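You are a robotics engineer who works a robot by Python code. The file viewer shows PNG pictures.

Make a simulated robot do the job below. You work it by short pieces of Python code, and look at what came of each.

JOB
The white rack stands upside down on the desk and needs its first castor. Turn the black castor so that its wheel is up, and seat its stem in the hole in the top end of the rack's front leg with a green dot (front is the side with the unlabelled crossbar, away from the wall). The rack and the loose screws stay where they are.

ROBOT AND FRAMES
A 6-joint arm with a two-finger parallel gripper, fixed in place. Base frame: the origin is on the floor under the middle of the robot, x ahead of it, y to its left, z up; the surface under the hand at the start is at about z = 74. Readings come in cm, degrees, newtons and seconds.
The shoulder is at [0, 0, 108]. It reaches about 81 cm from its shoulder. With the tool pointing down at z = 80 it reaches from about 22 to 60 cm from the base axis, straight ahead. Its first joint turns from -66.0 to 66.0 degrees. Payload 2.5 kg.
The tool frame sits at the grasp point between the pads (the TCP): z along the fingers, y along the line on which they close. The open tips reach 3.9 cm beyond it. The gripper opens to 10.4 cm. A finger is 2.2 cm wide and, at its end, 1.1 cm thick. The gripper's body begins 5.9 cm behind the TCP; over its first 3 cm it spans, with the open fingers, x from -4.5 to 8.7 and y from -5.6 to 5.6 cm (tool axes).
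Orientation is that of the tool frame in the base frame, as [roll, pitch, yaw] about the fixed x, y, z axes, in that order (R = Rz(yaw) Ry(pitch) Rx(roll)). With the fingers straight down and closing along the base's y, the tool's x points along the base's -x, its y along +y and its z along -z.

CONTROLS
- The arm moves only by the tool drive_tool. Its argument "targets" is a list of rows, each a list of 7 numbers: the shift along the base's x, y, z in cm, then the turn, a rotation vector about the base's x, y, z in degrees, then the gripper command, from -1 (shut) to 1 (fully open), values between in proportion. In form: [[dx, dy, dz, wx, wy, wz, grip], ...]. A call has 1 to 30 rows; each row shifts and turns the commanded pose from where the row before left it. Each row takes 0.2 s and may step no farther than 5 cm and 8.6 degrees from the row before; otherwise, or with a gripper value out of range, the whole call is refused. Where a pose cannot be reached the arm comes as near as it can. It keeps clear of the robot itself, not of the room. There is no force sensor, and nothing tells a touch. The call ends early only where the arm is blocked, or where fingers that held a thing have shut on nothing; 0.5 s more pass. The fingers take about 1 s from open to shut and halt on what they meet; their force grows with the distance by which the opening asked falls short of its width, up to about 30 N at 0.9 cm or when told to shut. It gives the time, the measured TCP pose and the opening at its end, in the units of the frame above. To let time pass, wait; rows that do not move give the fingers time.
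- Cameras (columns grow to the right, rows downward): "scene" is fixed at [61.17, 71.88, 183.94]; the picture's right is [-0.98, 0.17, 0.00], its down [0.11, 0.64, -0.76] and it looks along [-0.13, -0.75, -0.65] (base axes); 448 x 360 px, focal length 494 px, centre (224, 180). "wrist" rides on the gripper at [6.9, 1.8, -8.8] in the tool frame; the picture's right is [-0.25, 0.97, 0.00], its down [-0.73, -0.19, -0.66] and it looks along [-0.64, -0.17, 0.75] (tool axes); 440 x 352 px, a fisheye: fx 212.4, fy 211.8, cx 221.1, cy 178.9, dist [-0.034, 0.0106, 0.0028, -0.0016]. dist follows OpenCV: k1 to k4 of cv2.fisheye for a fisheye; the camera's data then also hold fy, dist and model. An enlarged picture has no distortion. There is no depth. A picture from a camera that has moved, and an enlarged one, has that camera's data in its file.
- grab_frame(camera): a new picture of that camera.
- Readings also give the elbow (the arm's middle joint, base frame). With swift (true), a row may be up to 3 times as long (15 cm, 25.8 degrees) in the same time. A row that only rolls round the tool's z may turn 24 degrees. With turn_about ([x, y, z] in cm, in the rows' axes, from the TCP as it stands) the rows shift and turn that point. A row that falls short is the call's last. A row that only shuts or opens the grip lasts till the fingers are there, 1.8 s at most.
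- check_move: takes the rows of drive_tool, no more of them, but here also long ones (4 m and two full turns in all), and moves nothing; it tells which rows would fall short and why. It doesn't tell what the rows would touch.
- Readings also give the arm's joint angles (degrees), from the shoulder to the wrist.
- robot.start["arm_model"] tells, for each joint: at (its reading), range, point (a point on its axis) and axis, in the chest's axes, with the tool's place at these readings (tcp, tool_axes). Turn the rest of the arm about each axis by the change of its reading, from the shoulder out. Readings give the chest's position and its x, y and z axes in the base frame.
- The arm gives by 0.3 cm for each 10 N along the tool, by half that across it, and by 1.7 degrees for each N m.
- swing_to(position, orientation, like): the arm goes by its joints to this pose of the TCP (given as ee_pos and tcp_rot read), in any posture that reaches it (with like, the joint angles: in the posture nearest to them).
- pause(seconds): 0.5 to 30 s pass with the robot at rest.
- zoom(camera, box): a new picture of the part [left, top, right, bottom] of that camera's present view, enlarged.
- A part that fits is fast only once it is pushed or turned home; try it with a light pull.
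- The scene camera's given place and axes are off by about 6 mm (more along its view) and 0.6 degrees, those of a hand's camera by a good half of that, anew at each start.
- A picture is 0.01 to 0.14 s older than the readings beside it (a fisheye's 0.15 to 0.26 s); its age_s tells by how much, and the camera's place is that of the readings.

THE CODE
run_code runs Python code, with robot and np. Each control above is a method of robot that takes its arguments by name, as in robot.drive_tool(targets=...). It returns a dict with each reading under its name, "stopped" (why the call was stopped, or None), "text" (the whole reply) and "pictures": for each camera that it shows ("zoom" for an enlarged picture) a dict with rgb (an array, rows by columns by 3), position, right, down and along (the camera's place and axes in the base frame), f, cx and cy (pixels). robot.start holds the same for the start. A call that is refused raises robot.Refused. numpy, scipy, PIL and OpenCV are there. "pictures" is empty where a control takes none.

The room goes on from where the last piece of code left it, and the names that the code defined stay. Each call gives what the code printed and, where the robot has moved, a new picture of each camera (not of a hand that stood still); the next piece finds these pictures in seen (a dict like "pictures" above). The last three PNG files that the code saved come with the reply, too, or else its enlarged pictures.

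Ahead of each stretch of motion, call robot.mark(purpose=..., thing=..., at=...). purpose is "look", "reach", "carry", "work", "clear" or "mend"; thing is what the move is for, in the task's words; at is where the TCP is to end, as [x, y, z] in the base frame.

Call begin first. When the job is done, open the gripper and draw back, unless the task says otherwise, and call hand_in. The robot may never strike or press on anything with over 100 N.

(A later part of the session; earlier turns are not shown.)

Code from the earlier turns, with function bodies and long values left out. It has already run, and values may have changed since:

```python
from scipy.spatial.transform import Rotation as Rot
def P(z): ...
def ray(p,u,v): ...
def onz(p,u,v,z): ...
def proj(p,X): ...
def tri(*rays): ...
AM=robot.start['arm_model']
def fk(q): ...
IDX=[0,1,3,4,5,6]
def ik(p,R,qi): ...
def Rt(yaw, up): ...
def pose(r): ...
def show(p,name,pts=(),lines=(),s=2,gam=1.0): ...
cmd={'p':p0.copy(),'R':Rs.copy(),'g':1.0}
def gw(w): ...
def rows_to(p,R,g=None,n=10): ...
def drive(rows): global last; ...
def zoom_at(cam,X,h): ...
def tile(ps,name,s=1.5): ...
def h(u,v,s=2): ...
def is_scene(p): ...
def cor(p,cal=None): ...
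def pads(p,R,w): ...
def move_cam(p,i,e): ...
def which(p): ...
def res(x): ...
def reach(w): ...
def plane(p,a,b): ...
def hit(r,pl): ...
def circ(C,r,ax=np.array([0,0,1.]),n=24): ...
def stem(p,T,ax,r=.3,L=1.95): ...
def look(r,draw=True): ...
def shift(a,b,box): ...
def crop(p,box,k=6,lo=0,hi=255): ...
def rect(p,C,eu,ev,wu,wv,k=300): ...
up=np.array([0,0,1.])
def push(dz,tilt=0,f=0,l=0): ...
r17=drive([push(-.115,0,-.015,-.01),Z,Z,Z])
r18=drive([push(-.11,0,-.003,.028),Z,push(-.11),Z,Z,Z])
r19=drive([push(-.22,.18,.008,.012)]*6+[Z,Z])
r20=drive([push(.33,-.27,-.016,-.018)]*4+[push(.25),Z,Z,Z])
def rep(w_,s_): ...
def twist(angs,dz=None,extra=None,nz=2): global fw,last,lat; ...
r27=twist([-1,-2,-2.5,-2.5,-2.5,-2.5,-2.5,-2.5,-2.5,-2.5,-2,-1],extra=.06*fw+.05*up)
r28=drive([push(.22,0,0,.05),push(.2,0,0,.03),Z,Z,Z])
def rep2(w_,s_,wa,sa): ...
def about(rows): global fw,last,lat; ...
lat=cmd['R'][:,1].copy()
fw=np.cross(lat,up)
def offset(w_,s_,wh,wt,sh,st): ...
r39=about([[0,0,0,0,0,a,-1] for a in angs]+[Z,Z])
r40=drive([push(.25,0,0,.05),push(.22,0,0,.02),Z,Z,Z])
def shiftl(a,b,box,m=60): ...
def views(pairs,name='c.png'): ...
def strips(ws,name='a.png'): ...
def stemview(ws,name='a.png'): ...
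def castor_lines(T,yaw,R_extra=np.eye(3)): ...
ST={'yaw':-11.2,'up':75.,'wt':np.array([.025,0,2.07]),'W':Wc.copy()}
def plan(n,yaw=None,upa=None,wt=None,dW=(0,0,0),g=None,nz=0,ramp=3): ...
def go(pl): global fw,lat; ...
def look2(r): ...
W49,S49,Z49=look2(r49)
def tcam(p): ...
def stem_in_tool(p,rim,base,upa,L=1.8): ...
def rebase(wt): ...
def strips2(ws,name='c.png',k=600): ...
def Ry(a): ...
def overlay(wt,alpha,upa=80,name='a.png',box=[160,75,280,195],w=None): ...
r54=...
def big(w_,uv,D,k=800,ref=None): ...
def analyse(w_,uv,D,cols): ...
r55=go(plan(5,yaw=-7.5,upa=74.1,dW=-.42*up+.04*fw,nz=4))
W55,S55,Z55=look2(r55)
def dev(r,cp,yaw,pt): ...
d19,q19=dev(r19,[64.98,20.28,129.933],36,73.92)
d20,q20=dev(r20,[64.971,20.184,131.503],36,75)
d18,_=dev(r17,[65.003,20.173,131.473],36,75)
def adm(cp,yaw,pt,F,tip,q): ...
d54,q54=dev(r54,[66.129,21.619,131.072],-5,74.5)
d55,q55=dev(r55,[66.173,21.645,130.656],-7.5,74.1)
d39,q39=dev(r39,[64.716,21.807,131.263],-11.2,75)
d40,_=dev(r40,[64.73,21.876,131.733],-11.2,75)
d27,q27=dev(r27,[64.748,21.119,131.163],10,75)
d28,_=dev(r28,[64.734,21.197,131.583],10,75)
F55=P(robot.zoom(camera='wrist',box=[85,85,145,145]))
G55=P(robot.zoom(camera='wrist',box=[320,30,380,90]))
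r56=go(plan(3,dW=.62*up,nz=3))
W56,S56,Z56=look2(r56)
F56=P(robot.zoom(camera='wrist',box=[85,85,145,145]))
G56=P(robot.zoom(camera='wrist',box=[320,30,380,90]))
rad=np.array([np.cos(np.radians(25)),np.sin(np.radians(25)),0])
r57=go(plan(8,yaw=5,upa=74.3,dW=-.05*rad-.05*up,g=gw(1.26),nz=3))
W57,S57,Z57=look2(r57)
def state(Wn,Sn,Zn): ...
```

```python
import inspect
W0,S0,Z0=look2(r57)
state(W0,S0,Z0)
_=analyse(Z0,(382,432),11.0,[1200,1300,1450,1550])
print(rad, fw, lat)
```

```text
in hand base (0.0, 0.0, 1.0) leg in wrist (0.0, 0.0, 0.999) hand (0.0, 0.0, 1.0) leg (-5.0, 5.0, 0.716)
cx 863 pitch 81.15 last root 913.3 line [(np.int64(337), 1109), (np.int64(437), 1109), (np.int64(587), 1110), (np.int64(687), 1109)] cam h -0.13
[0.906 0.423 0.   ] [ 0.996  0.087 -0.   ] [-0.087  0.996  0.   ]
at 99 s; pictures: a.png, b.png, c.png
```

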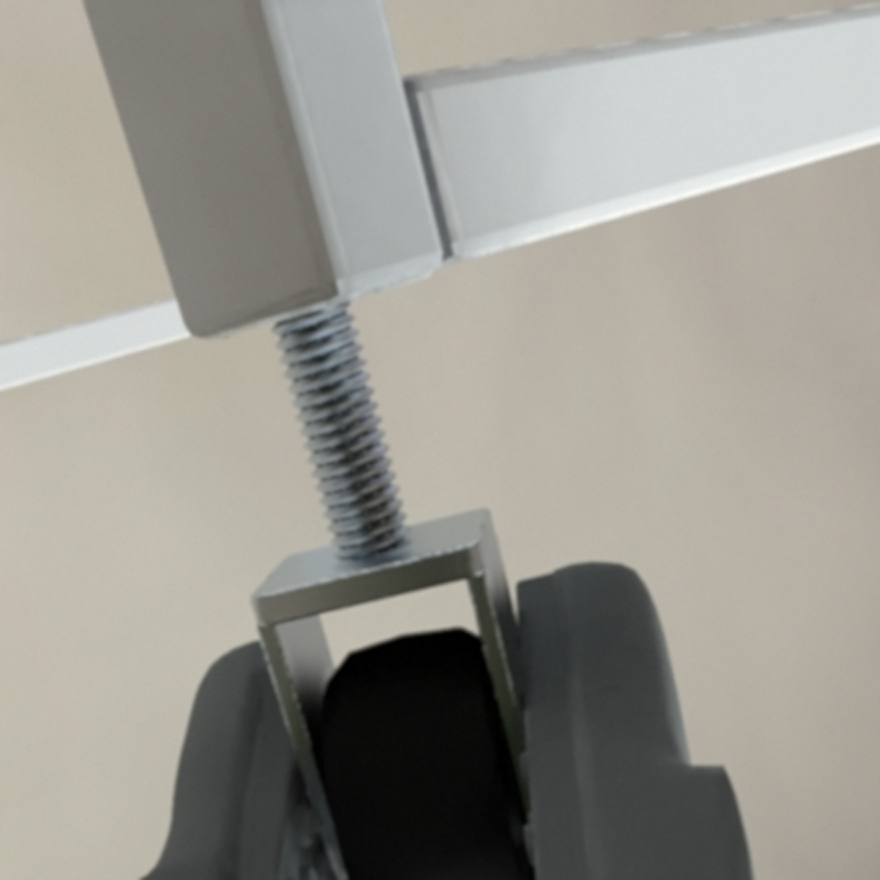

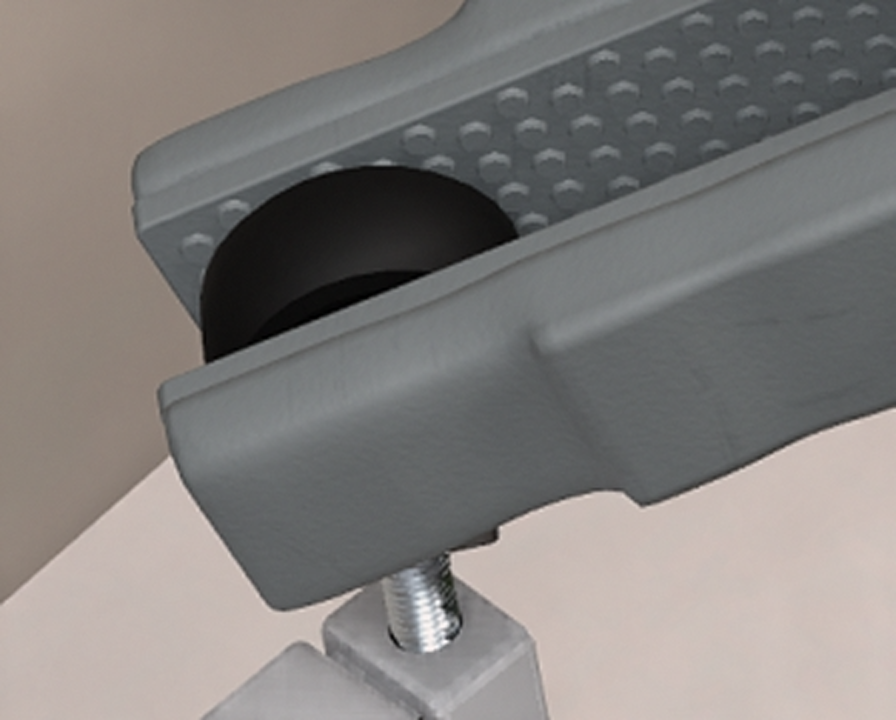

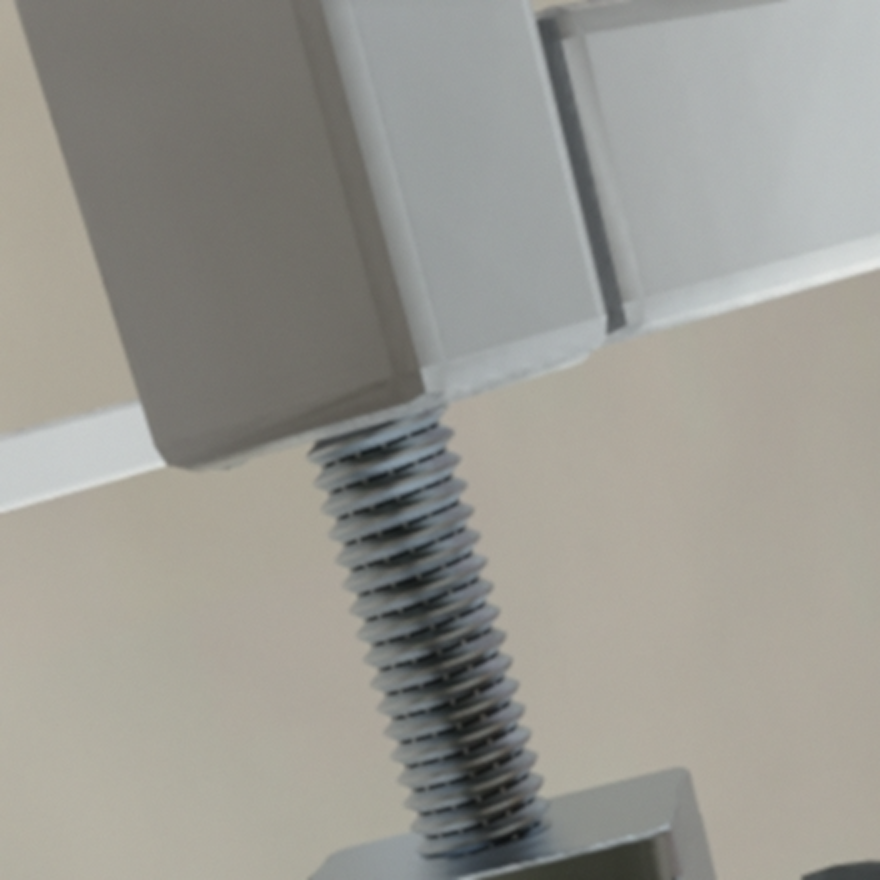

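```python
def press(d,n=4,g=None,kp=1.2,kr=0.2,ky=0.4,nz=3):
    return go(plan(n,yaw=ST['yaw']-ky*d,upa=ST['up']-kp*d,dW=rad*kr*d-up*d,g=g,nz=nz))
robot.mark(purpose='work',thing='black castor: press its stem home in the leg',at=[66.35,21.53,129.3])
r58=press(1.0)
W58,S58,Z58=look2(r58)
state(W58,S58,Z58)
_=analyse(Z58,(382,432),11.0,[1200,1300,1450,1550])
```

```text
time: 100.9
ee_pos: [66.32, 21.46, 131.0]
tcp_rot: [180.0, 73.9, -175.1]
width: 1.71
joint angles: [-23.1, 41.6, 0.0, 41.6, -46.4, 33.7, 30.7]
elbow: [21.9, 9.47, 130.99]
joints allow a turn about the tool's z of: [140.0, -200.0]
chest position: [-0.05, 0.03, 108.06]
chest axes: [[1.0, 0.0, 0.0002], [0.0, 1.0, 0.0], [-0.0002, 0.0, 1.0]]
cmd [ 66.31   21.565 130.238] [ 180.    73.1 -175.4]
in hand base (7.0, 25.5, 0.936) leg in wrist (6.5, 29.5, 0.975) hand (-6.0, 18.0, 0.934) leg (-60.0, 46.5, 0.593)
cx 854 pitch 81.4 last root 923.0 line [(np.int64(346), 1076), (np.int64(446), 1138), (np.int64(596), 1072), (np.int64(696), 1100)] cam h -0.04
at 101 s; pictures: scene, wrist, a.png, b.png, c.png
```

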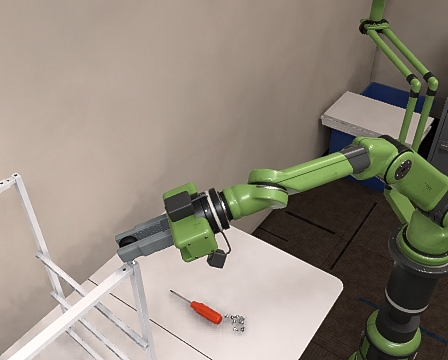

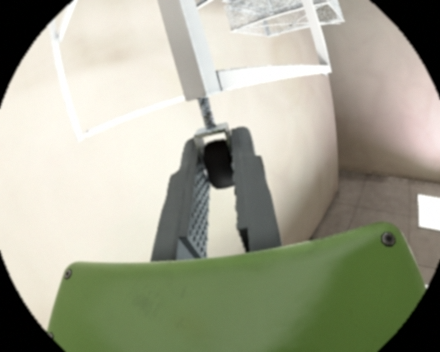

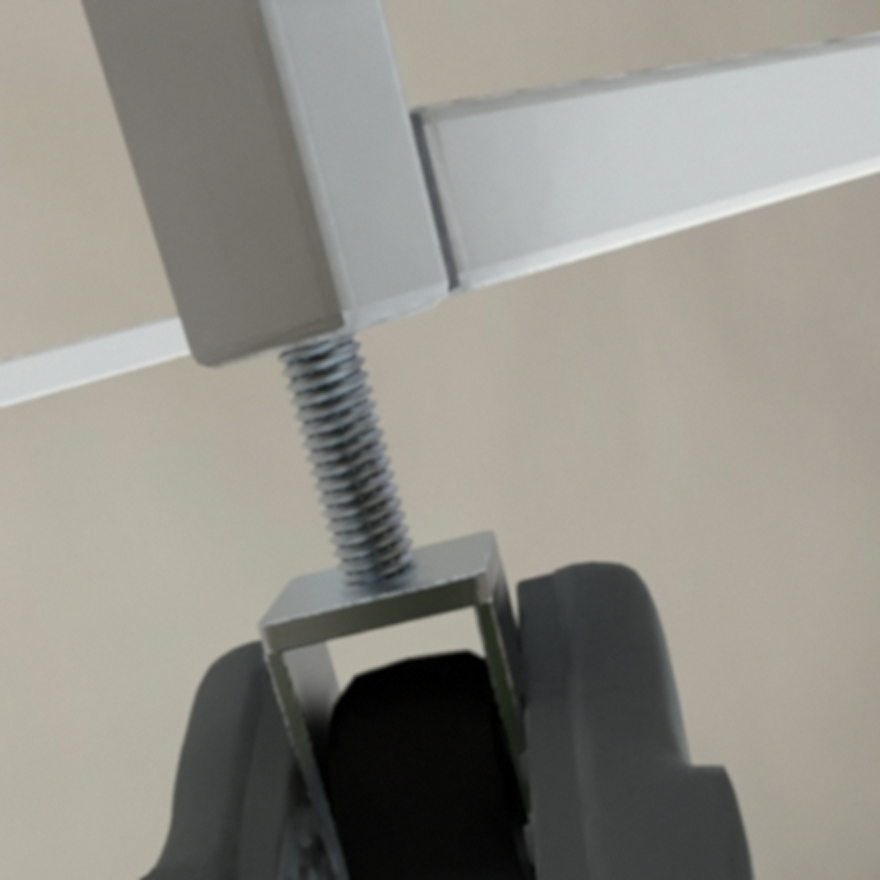

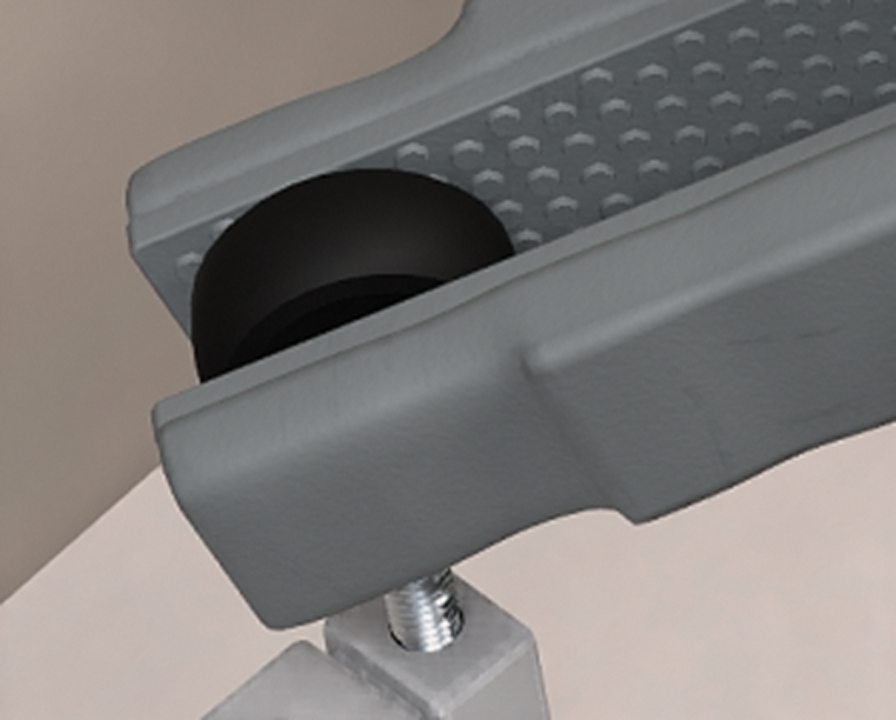

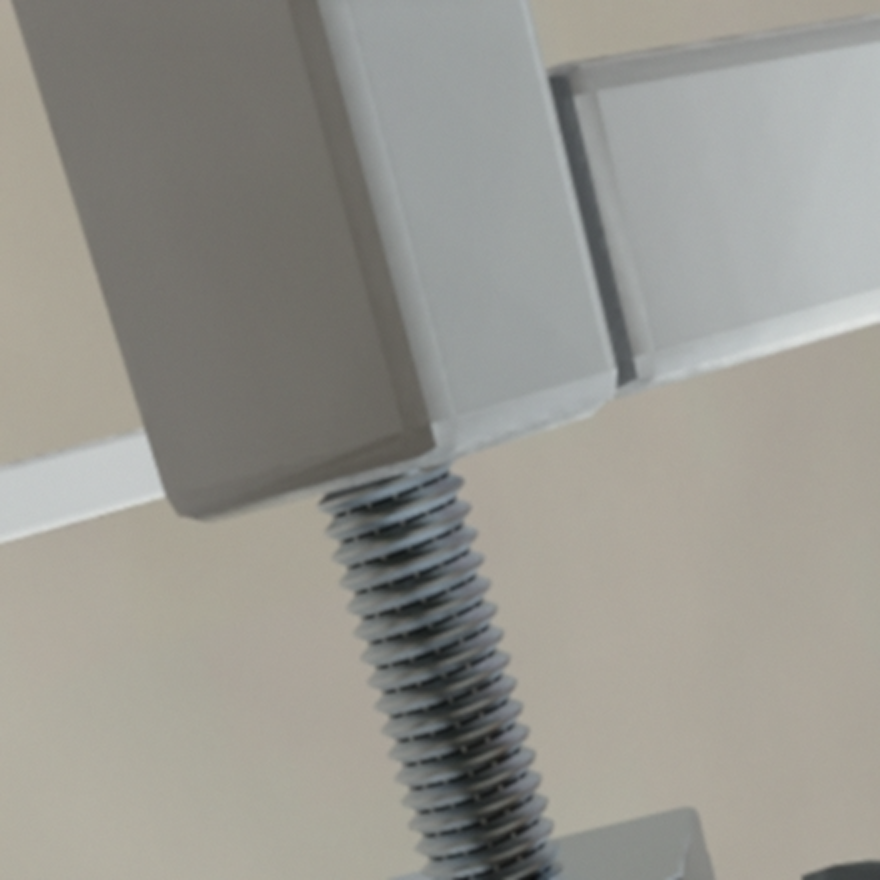

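```python
r59=robot.pause(seconds=1.5);print(r59['text'])
W59,S59,Z59=look2(r59)
state(W59,S59,Z59)
```

```text
time: 102.4
ee_pos: [66.33, 21.45, 130.98]
tcp_rot: [179.9, 73.8, -175.1]
width: 1.71
joint angles: [-23.1, 41.7, 0.0, 41.6, -46.4, 33.7, 30.7]
elbow: [21.9, 9.47, 130.99]
chest position: [-0.05, 0.03, 108.06]
chest axes: [[1.0, 0.0, 0.0002], [0.0, 1.0, 0.0], [-0.0002, 0.0, 1.0]]
in hand base (8.5, 31.0, 0.916) leg in wrist (7.5, 35.0, 0.971) hand (-6.5, 20.0, 0.924) leg (-60.0, 46.0, 0.592)
at 102 s; pictures: scene, wrist, a.png, b.png, c.png
```

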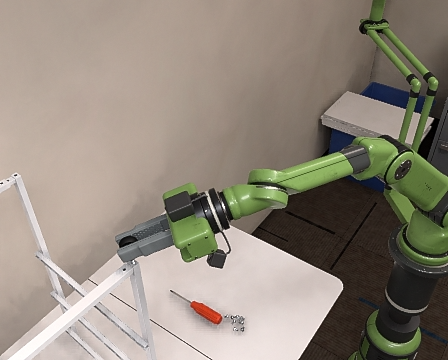

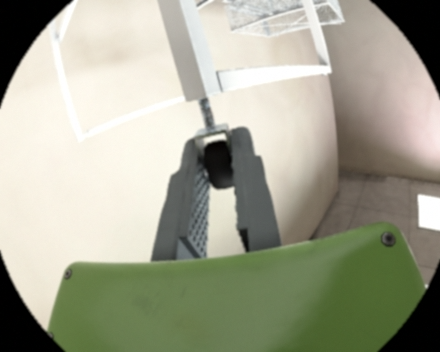

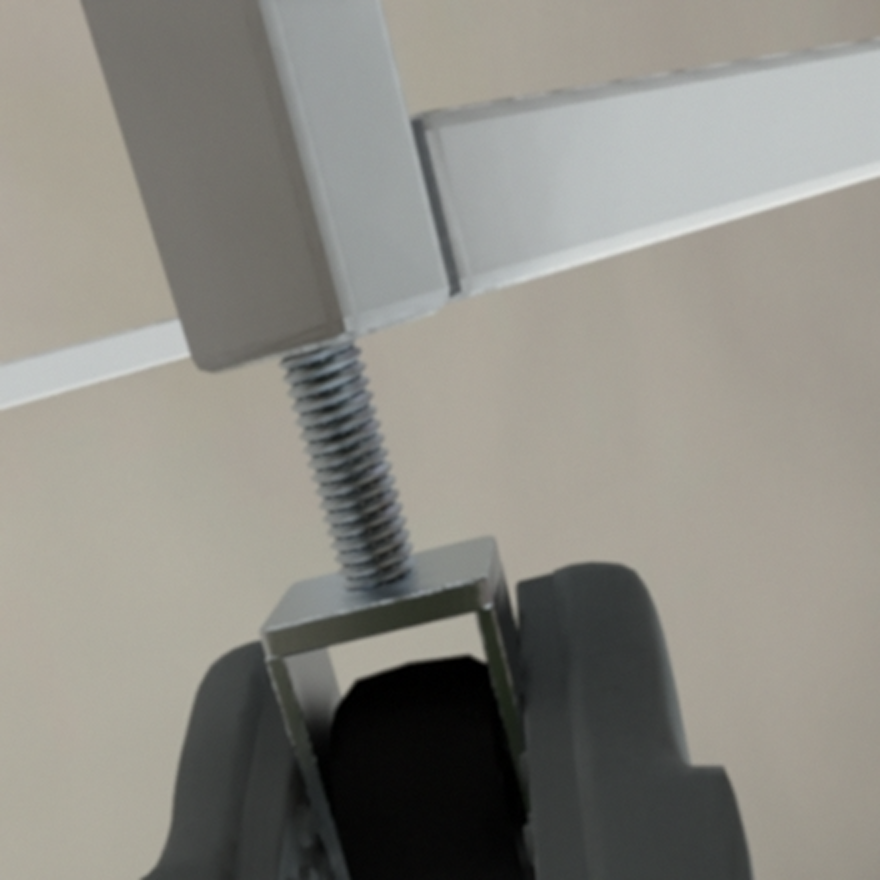

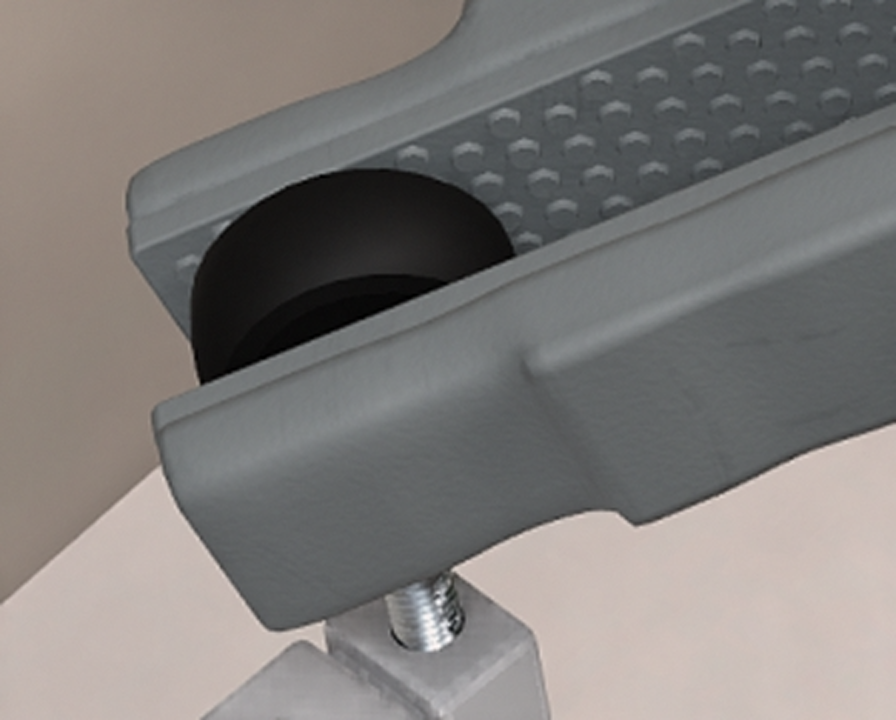

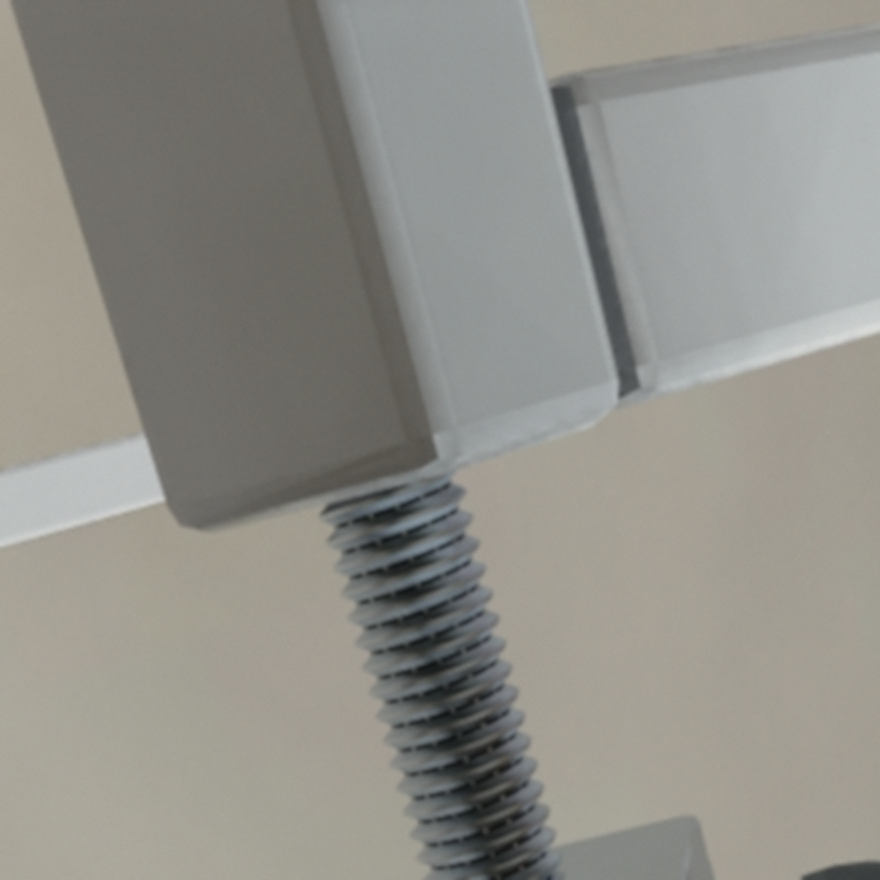

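```python
z1=P(robot.zoom(camera='scene',box=[2,166,32,190]));show(z1,'a.png')
z2=P(robot.zoom(camera='scene',box=[95,235,175,300]));show(z2,'b.png')
print(AM['range'])
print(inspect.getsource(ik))
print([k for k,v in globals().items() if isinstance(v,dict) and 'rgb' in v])
```

```text
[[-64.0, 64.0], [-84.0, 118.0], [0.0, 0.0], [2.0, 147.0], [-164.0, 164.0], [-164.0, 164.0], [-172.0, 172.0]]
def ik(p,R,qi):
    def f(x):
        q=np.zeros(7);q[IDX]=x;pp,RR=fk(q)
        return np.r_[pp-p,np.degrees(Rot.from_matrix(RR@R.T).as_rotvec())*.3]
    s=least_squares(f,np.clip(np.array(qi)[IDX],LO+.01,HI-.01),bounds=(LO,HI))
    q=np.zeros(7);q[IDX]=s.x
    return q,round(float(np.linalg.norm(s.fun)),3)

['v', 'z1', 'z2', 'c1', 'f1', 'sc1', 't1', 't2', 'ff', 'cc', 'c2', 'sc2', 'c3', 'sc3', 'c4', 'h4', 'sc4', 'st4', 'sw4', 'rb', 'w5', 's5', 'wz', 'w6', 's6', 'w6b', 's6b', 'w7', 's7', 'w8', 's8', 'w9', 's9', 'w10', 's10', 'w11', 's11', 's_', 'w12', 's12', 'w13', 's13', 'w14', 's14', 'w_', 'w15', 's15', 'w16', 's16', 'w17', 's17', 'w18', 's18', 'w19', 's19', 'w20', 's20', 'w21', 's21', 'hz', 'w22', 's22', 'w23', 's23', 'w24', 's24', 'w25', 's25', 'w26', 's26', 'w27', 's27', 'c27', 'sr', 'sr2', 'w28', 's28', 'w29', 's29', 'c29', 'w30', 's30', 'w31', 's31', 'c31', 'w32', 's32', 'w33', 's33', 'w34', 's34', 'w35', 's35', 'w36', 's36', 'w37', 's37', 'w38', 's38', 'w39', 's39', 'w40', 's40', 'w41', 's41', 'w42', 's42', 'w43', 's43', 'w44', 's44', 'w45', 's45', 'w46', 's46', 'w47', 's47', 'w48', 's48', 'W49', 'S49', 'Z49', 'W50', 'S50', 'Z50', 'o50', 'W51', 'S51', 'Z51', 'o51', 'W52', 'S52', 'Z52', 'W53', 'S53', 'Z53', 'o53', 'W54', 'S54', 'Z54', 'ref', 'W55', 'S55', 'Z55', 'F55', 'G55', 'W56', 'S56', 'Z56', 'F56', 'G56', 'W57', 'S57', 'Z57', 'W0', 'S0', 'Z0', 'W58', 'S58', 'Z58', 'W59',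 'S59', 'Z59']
at 102 s; pictures: a.png, b.png
```

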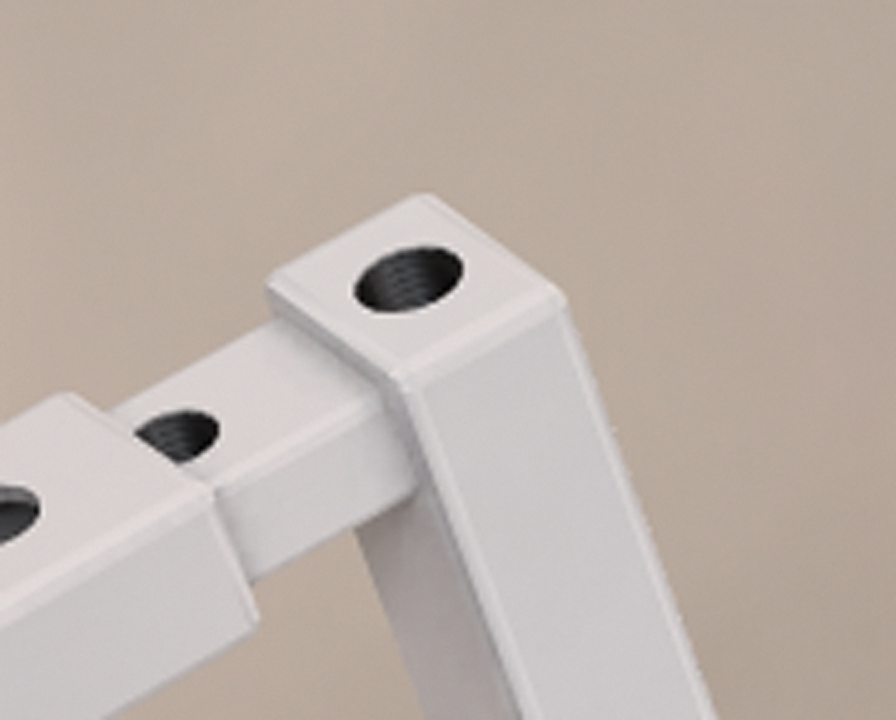

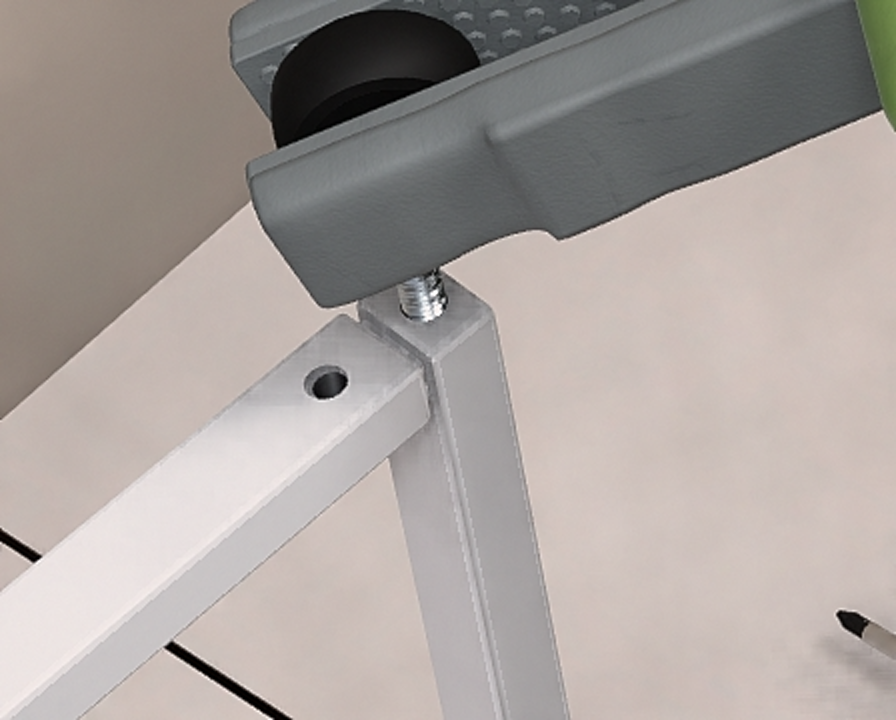

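```python
Wc=np.array([67.05,21.6,130.85])
for upa in (74,80,85,90,95):
    print('up',upa)
    for wz_ in (1.4,):
        q=np.array(r59['joint angles']);out={}
        for seq in (range(5,70,3),range(2,-35,-3)):
            q=np.array(r59['joint angles'])
            for y in seq:
                R=Rt(y,upa);q,e=ik(Wc-R@np.array([0,0,wz_]),R,q);out[y]=(q.copy(),e)
        ok=[y for y in sorted(out) if out[y][1]<.01 and out[y][0][3]>20]
        print(wz_,ok[0],ok[-1])
        for y in sorted(out):
            if y in ok[::4] or y==ok[-1]: print('  ',y,np.round(out[y][0],1))
```

```text
up 74
1.4 -10 44
   -10 [-28.8  51.2   0.   22.1 -67.3  58.9  35.5]
   2 [-24.5  41.    0.   42.4 -53.9  36.9  36.9]
   14 [-19.5  37.7   0.   48.4 -21.3  23.8   9.9]
   26 [-14.3  38.4   0.   47.2  22.4  27.1 -37.3]
   38 [ -9.5  43.3   0.   37.9  37.5  43.6 -62. ]
   44 [ -7.4  48.6   0.   27.4  37.1  54.8 -66.8]
up 80
1.4 -16 50
   -16 [-31.   53.4   0.   22.6 -81.9  61.4  47. ]
   -4 [-27.1  41.4   0.   46.4 -78.   38.6  60.3]
   8 [-22.3  36.7   0.   55.1 -64.3  18.9  56.2]
   20 [-16.9  35.6   0.   57.1  20.5   9.1 -25.5]
   32 [-11.6  37.9   0.   52.9  58.5  25.7 -73.4]
   44 [ -7.1  44.3   0.   41.   56.   46.1 -81.8]
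   50 [ -5.2  50.4   0.   28.8  51.2  57.4 -81.5]
up 85
1.4 -19 53
   -19 [-32.   53.9   0.   25.7 -92.4  62.1  56.3]
   -7 [-28.4  42.    0.   49.4 -94.   41.2  74.7]
   5 [-23.6  36.8   0.   59.1 -97.2  21.5  88.2]
   17 [ -18.3   35.     0.    62.4 -152.3    3.   151. ]
   29 [-12.8  36.3   0.   59.9 -81.7 -18.7  89.5]
   41 [ -8.   41.    0.   51.3 -85.8 -38.3 103.4]
   53 [ -4.2  51.2   0.   31.4 -87.1 -58.8 119.7]
up 90
1.4 -22 56
   -22 [ -32.8   56.2    0.    25.2 -101.6   64.8   62. ]
   -10 [ -29.4   43.5    0.    50.7 -107.1   46.1   84.6]
   2 [ -24.9   37.7    0.    61.6 -118.1   28.5  105.4]
   14 [ -19.6   35.2    0.    66.1 -156.8   14.5  150.1]
   44 [ -6.9  42.4   0.   52.8 -71.9 -43.5  92.8]
   56 [ -3.3  53.2   0.   31.4 -77.4 -61.9 113.4]
up 95
1.4 -25 59
   -25 [ -33.4   60.2    0.    21.1 -109.1   68.2   64.1]
   -13 [ -30.3   45.7    0.    50.6 -117.4   52.1   90.4]
   -1 [ -26.1   39.3    0.    62.8 -130.2   37.   112.9]
   11 [ -21.    36.2    0.    68.4 -158.9   25.4  146.9]
   53 [  -4.2   49.1    0.    43.8   83.7   57.8 -113.6]
   59 [  -2.7   56.4    0.    29.    75.    65.8 -105.8]
at 102 s; pictures: none, as the robot has not moved
```

```python
def chain(*steps):
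    # steps: dicts of plan() arguments, run as one flowing call
    global lat,fw
    sv=(dict(ST),dict(cmd));rows=[]
    for s in steps:
        pl=plan(**s);rows+=pl[0];ST.update(pl[1]);cmd['p'],cmd['R']=pl[2][-1];cmd['g']=pl[0][-1][6]
    e=dict(ST);ST.update(sv[0]);cmd.update(sv[1])
    return rows,e
robot.mark(purpose='work',thing='black castor: turn its stem clockwise into the thread',at=[66.35,21.7,131.0])
pl=chain(dict(n=4,yaw=-8.4,g=-1,nz=1),dict(n=3,yaw=-8,upa=74.3,dW=-rad*0.2+up*0.85,nz=3))
print(robot.check_move(targets=pl[0])['text'])
r60=go(pl)
W60,S60,Z60=look2(r60)
state(W60,S60,Z60)
```

```text
every row is in reach
time: 104.7
ee_pos: [66.27, 21.66, 130.94]
tcp_rot: [-179.8, 74.2, 172.3]
width: 1.71
joint angles: [-27.7, 49.8, 0.0, 25.7, -65.0, 54.3, 36.6]
elbow: [23.96, 12.62, 127.13]
joints allow a turn about the tool's z of: [130.0, -210.0]
chest position: [-0.03, 0.03, 108.06]
chest axes: [[1.0, 0.0, 0.0], [0.0, 1.0, 0.0], [0.0, 0.0, 1.0]]
cmd [ 66.128  21.63  131.074] [180.   74.3 172. ]
in hand base (8.5, 32.5, 0.912) leg in wrist (13.0, 33.0, 0.966) hand (4.0, 4.0, 0.815) leg (-60.0, 45.5, 0.75)
at 105 s; pictures: scene, wrist, a.png, b.png, c.png
```

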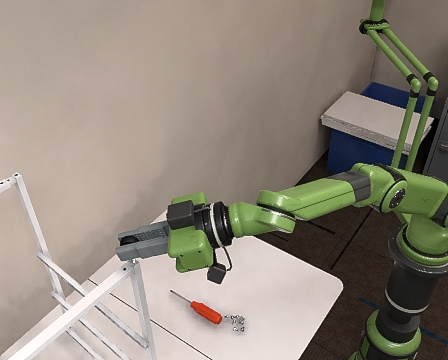

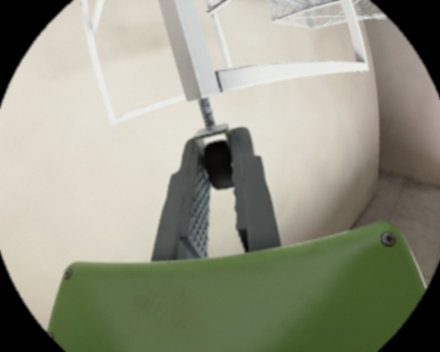

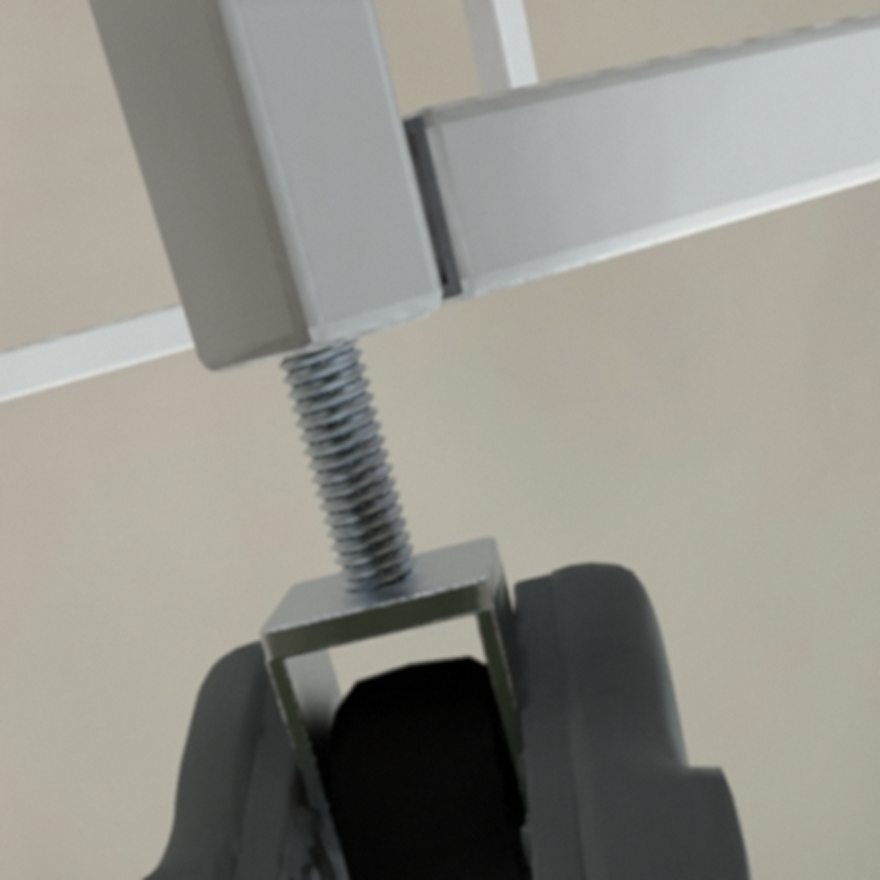

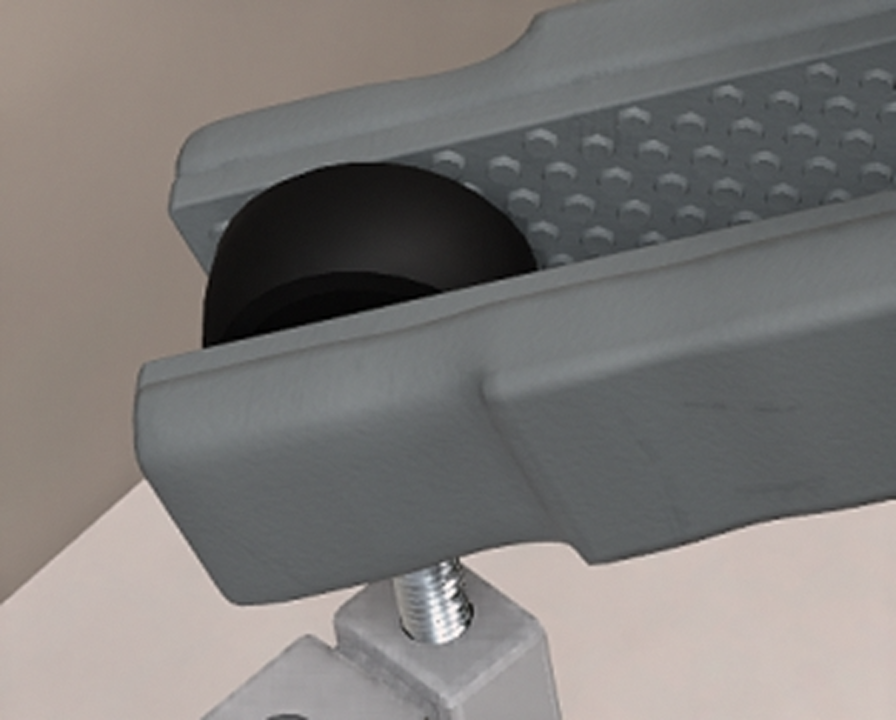

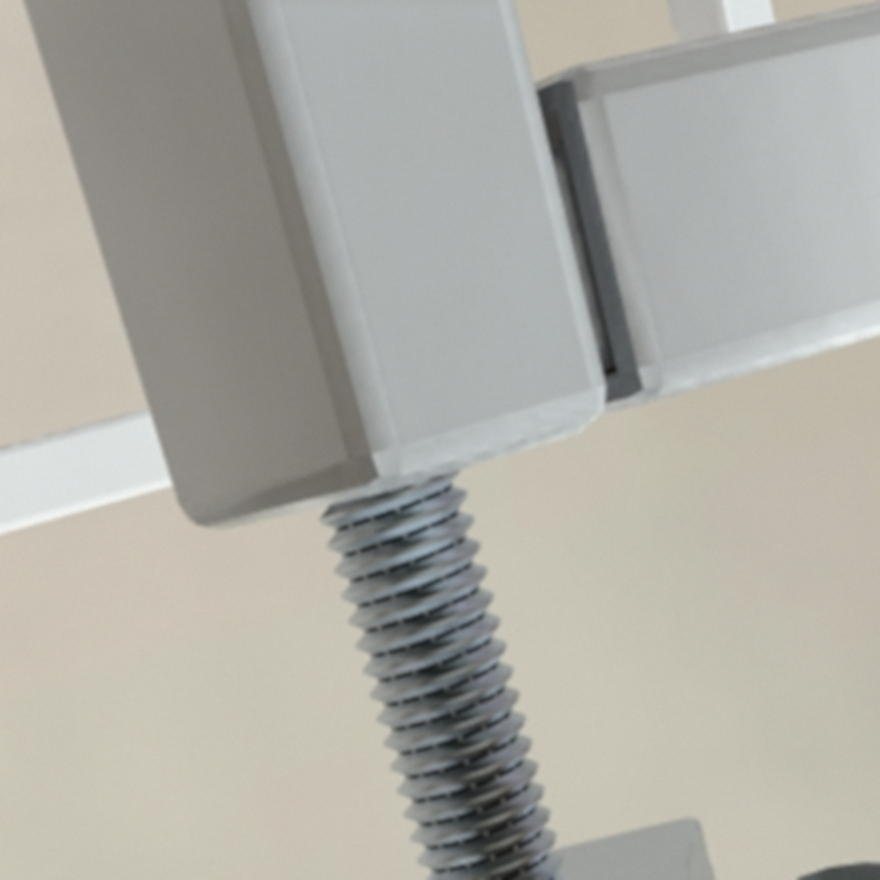

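```python
def wheel_lines(T,yaw):
    f=np.array([np.cos(np.radians(yaw)),np.sin(np.radians(yaw)),0]);l=np.cross(up,f)
    return [[T+4.03*up+s*f+r*(np.cos(a)*l+np.sin(a)*up) for a in np.linspace(0,2*np.pi,40)] for s,r in((0,1.38),)]
H60=onz(S60,437,622,127.07);print(H60)
show(S60,'b.png',lines=castor_lines(H60-.2*up,82)+wheel_lines(H60-.2*up,82),gam=.6)
o60=overlay([-.25,0,.75],90,upa=74.2,w=1.71)
H57=onz(S57,425,630,127.07);print(H57)
show(S57,'c.png',lines=castor_lines(H57-.2*up,95)+wheel_lines(H57-.2*up,95),gam=.6)
```

```text
[ 63.657  28.871 127.07 ]
[ 63.86   28.994 127.07 ]
at 105 s; pictures: b.png, a.png, c.png
```

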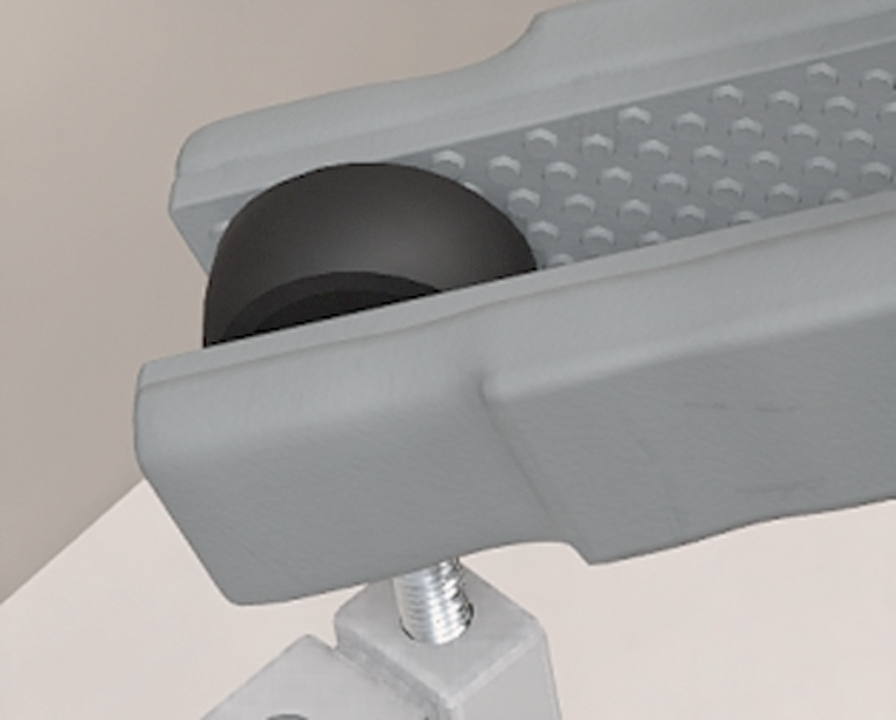

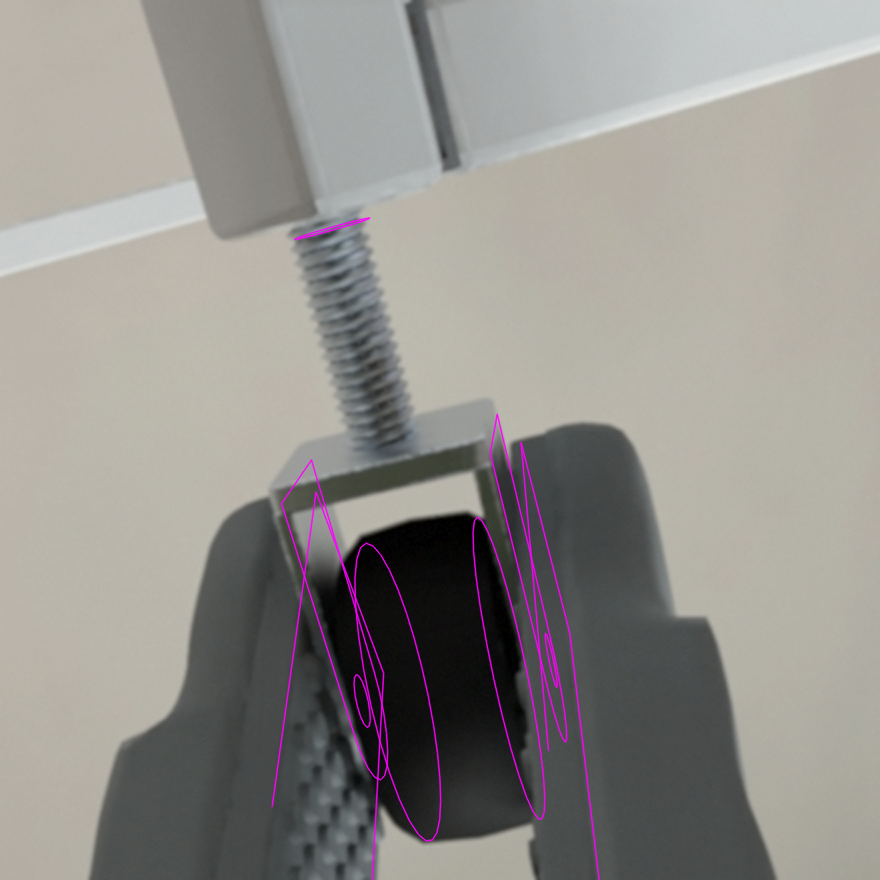

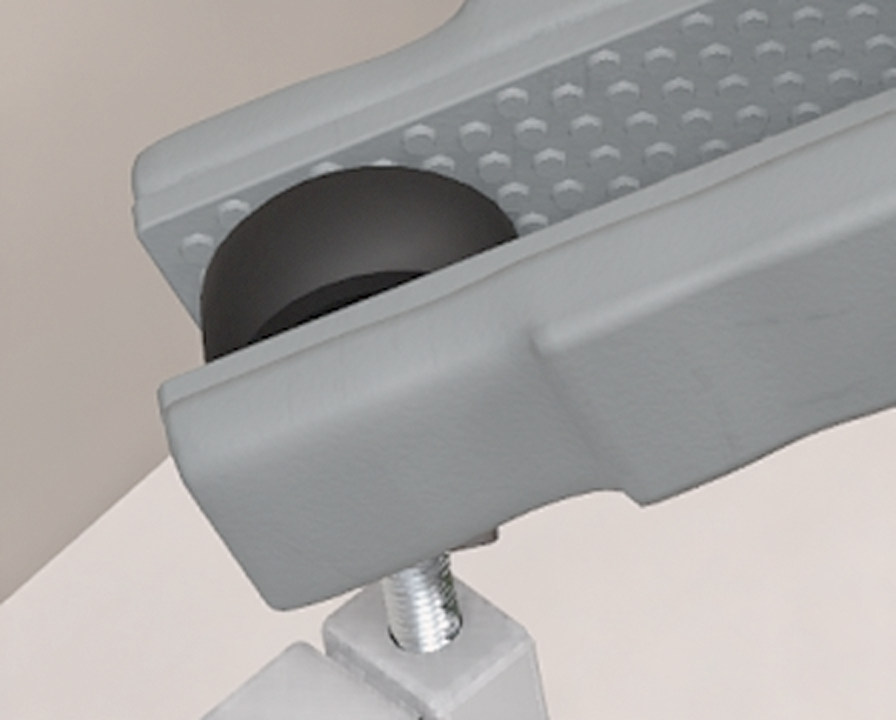

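```python
H60=onz(S60,*h(437,622),127.07);print(H60)
show(S60,'b.png',lines=castor_lines(H60-.2*up,82)+wheel_lines(H60-.2*up,82),gam=.6)
H57=onz(S57,*h(425,630),127.07);print(H57)
show(S57,'c.png',lines=castor_lines(H57-.2*up,95)+wheel_lines(H57-.2*up,95),gam=.6)
show(S49,'a.png',gam=.6)
```

```text
[ 66.94   21.614 127.07 ]
[ 67.046  21.687 127.07 ]
at 105 s; pictures: b.png, c.png, a.png
```

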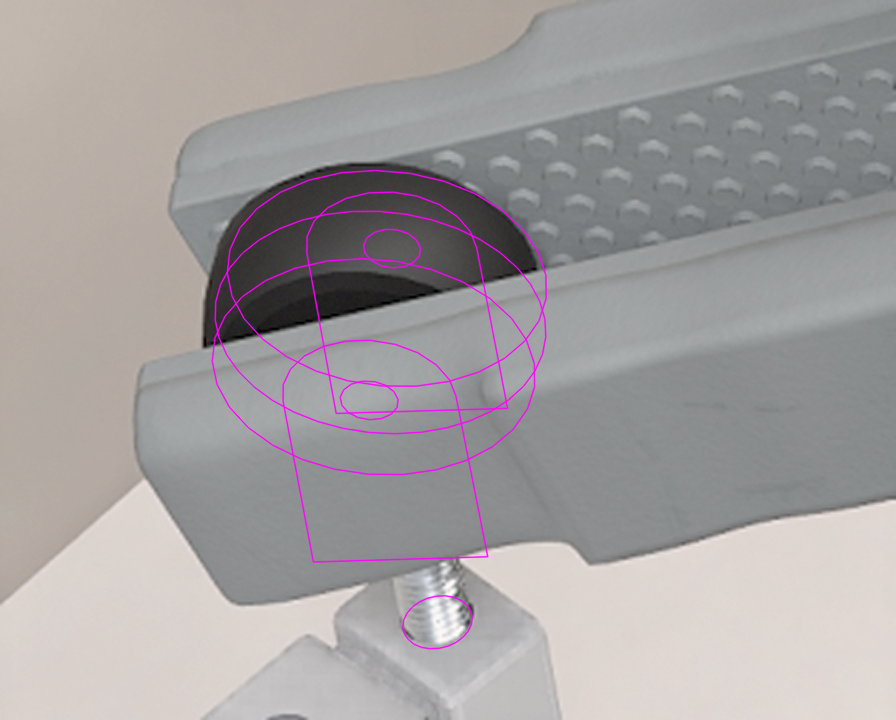

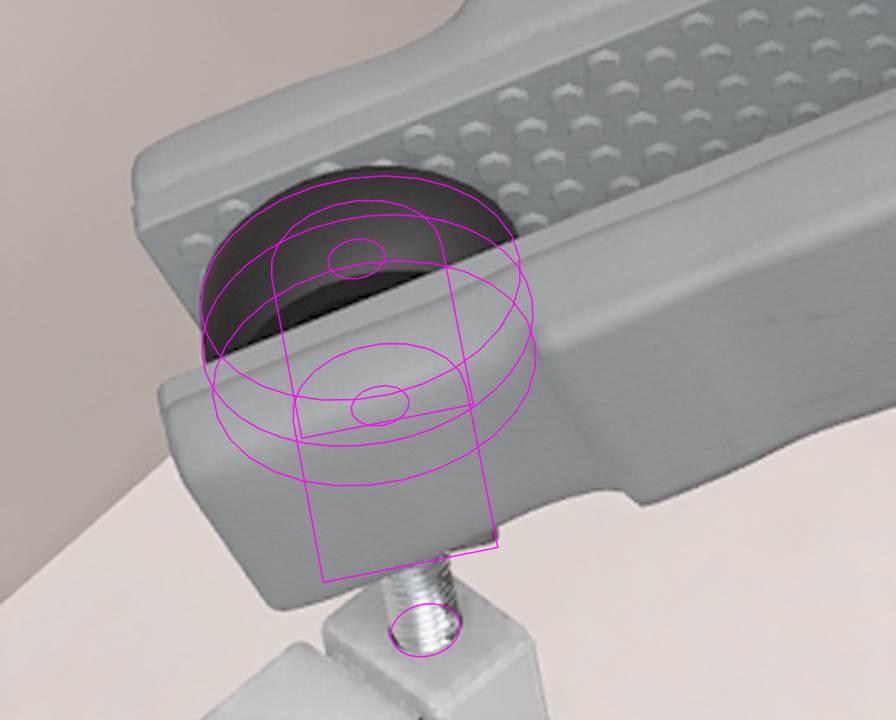

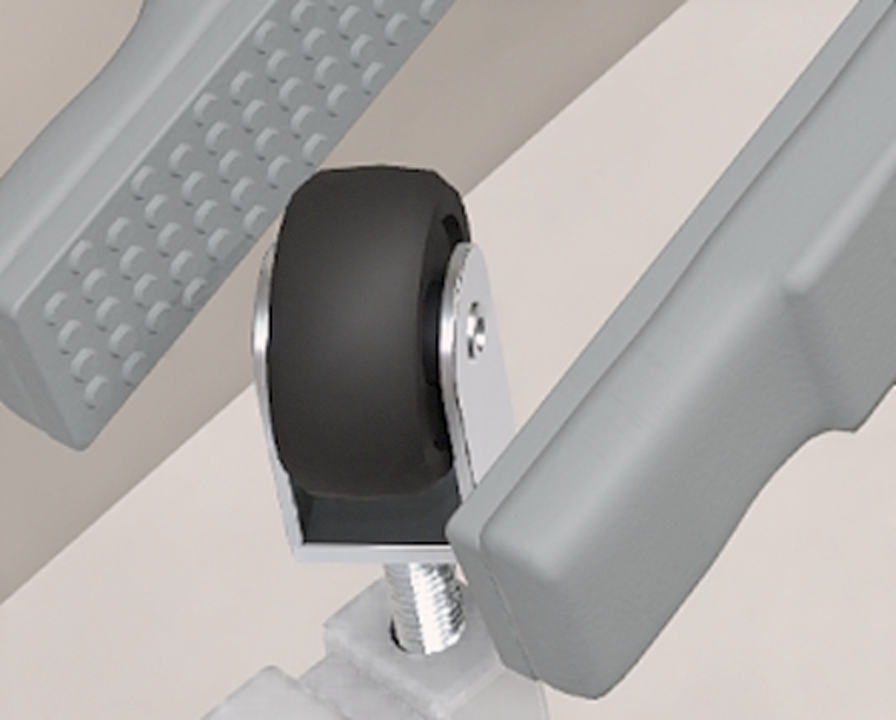

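```python
robot.mark(purpose='work',thing='black castor: new grip for the next clockwise stroke',at=[66.15,20.7,131.1])
r61=go(plan(1,g=gw(2.2),nz=3))
W61,S61,Z61=look2(r61)
```

```text
time: 106.1
ee_pos: [66.28, 21.52, 130.84]
tcp_rot: [-179.7, 74.2, 172.3]
width: 2.14
joint angles: [-27.7, 49.5, 0.0, 26.4, -65.3, 53.9, 37.2]
elbow: [24.01, 12.51, 127.42]
joints allow a turn about the tool's z of: [130.0, -210.0]
chest position: [-0.03, 0.03, 108.06]
chest axes: [[1.0, 0.0, 0.0], [0.0, 1.0, 0.0], [0.0, 0.0, 1.0]]
cmd [ 66.128  21.63  131.074] [180.   74.3 172. ]
at 106 s; pictures: scene, wrist, a.png, b.png, c.png
```

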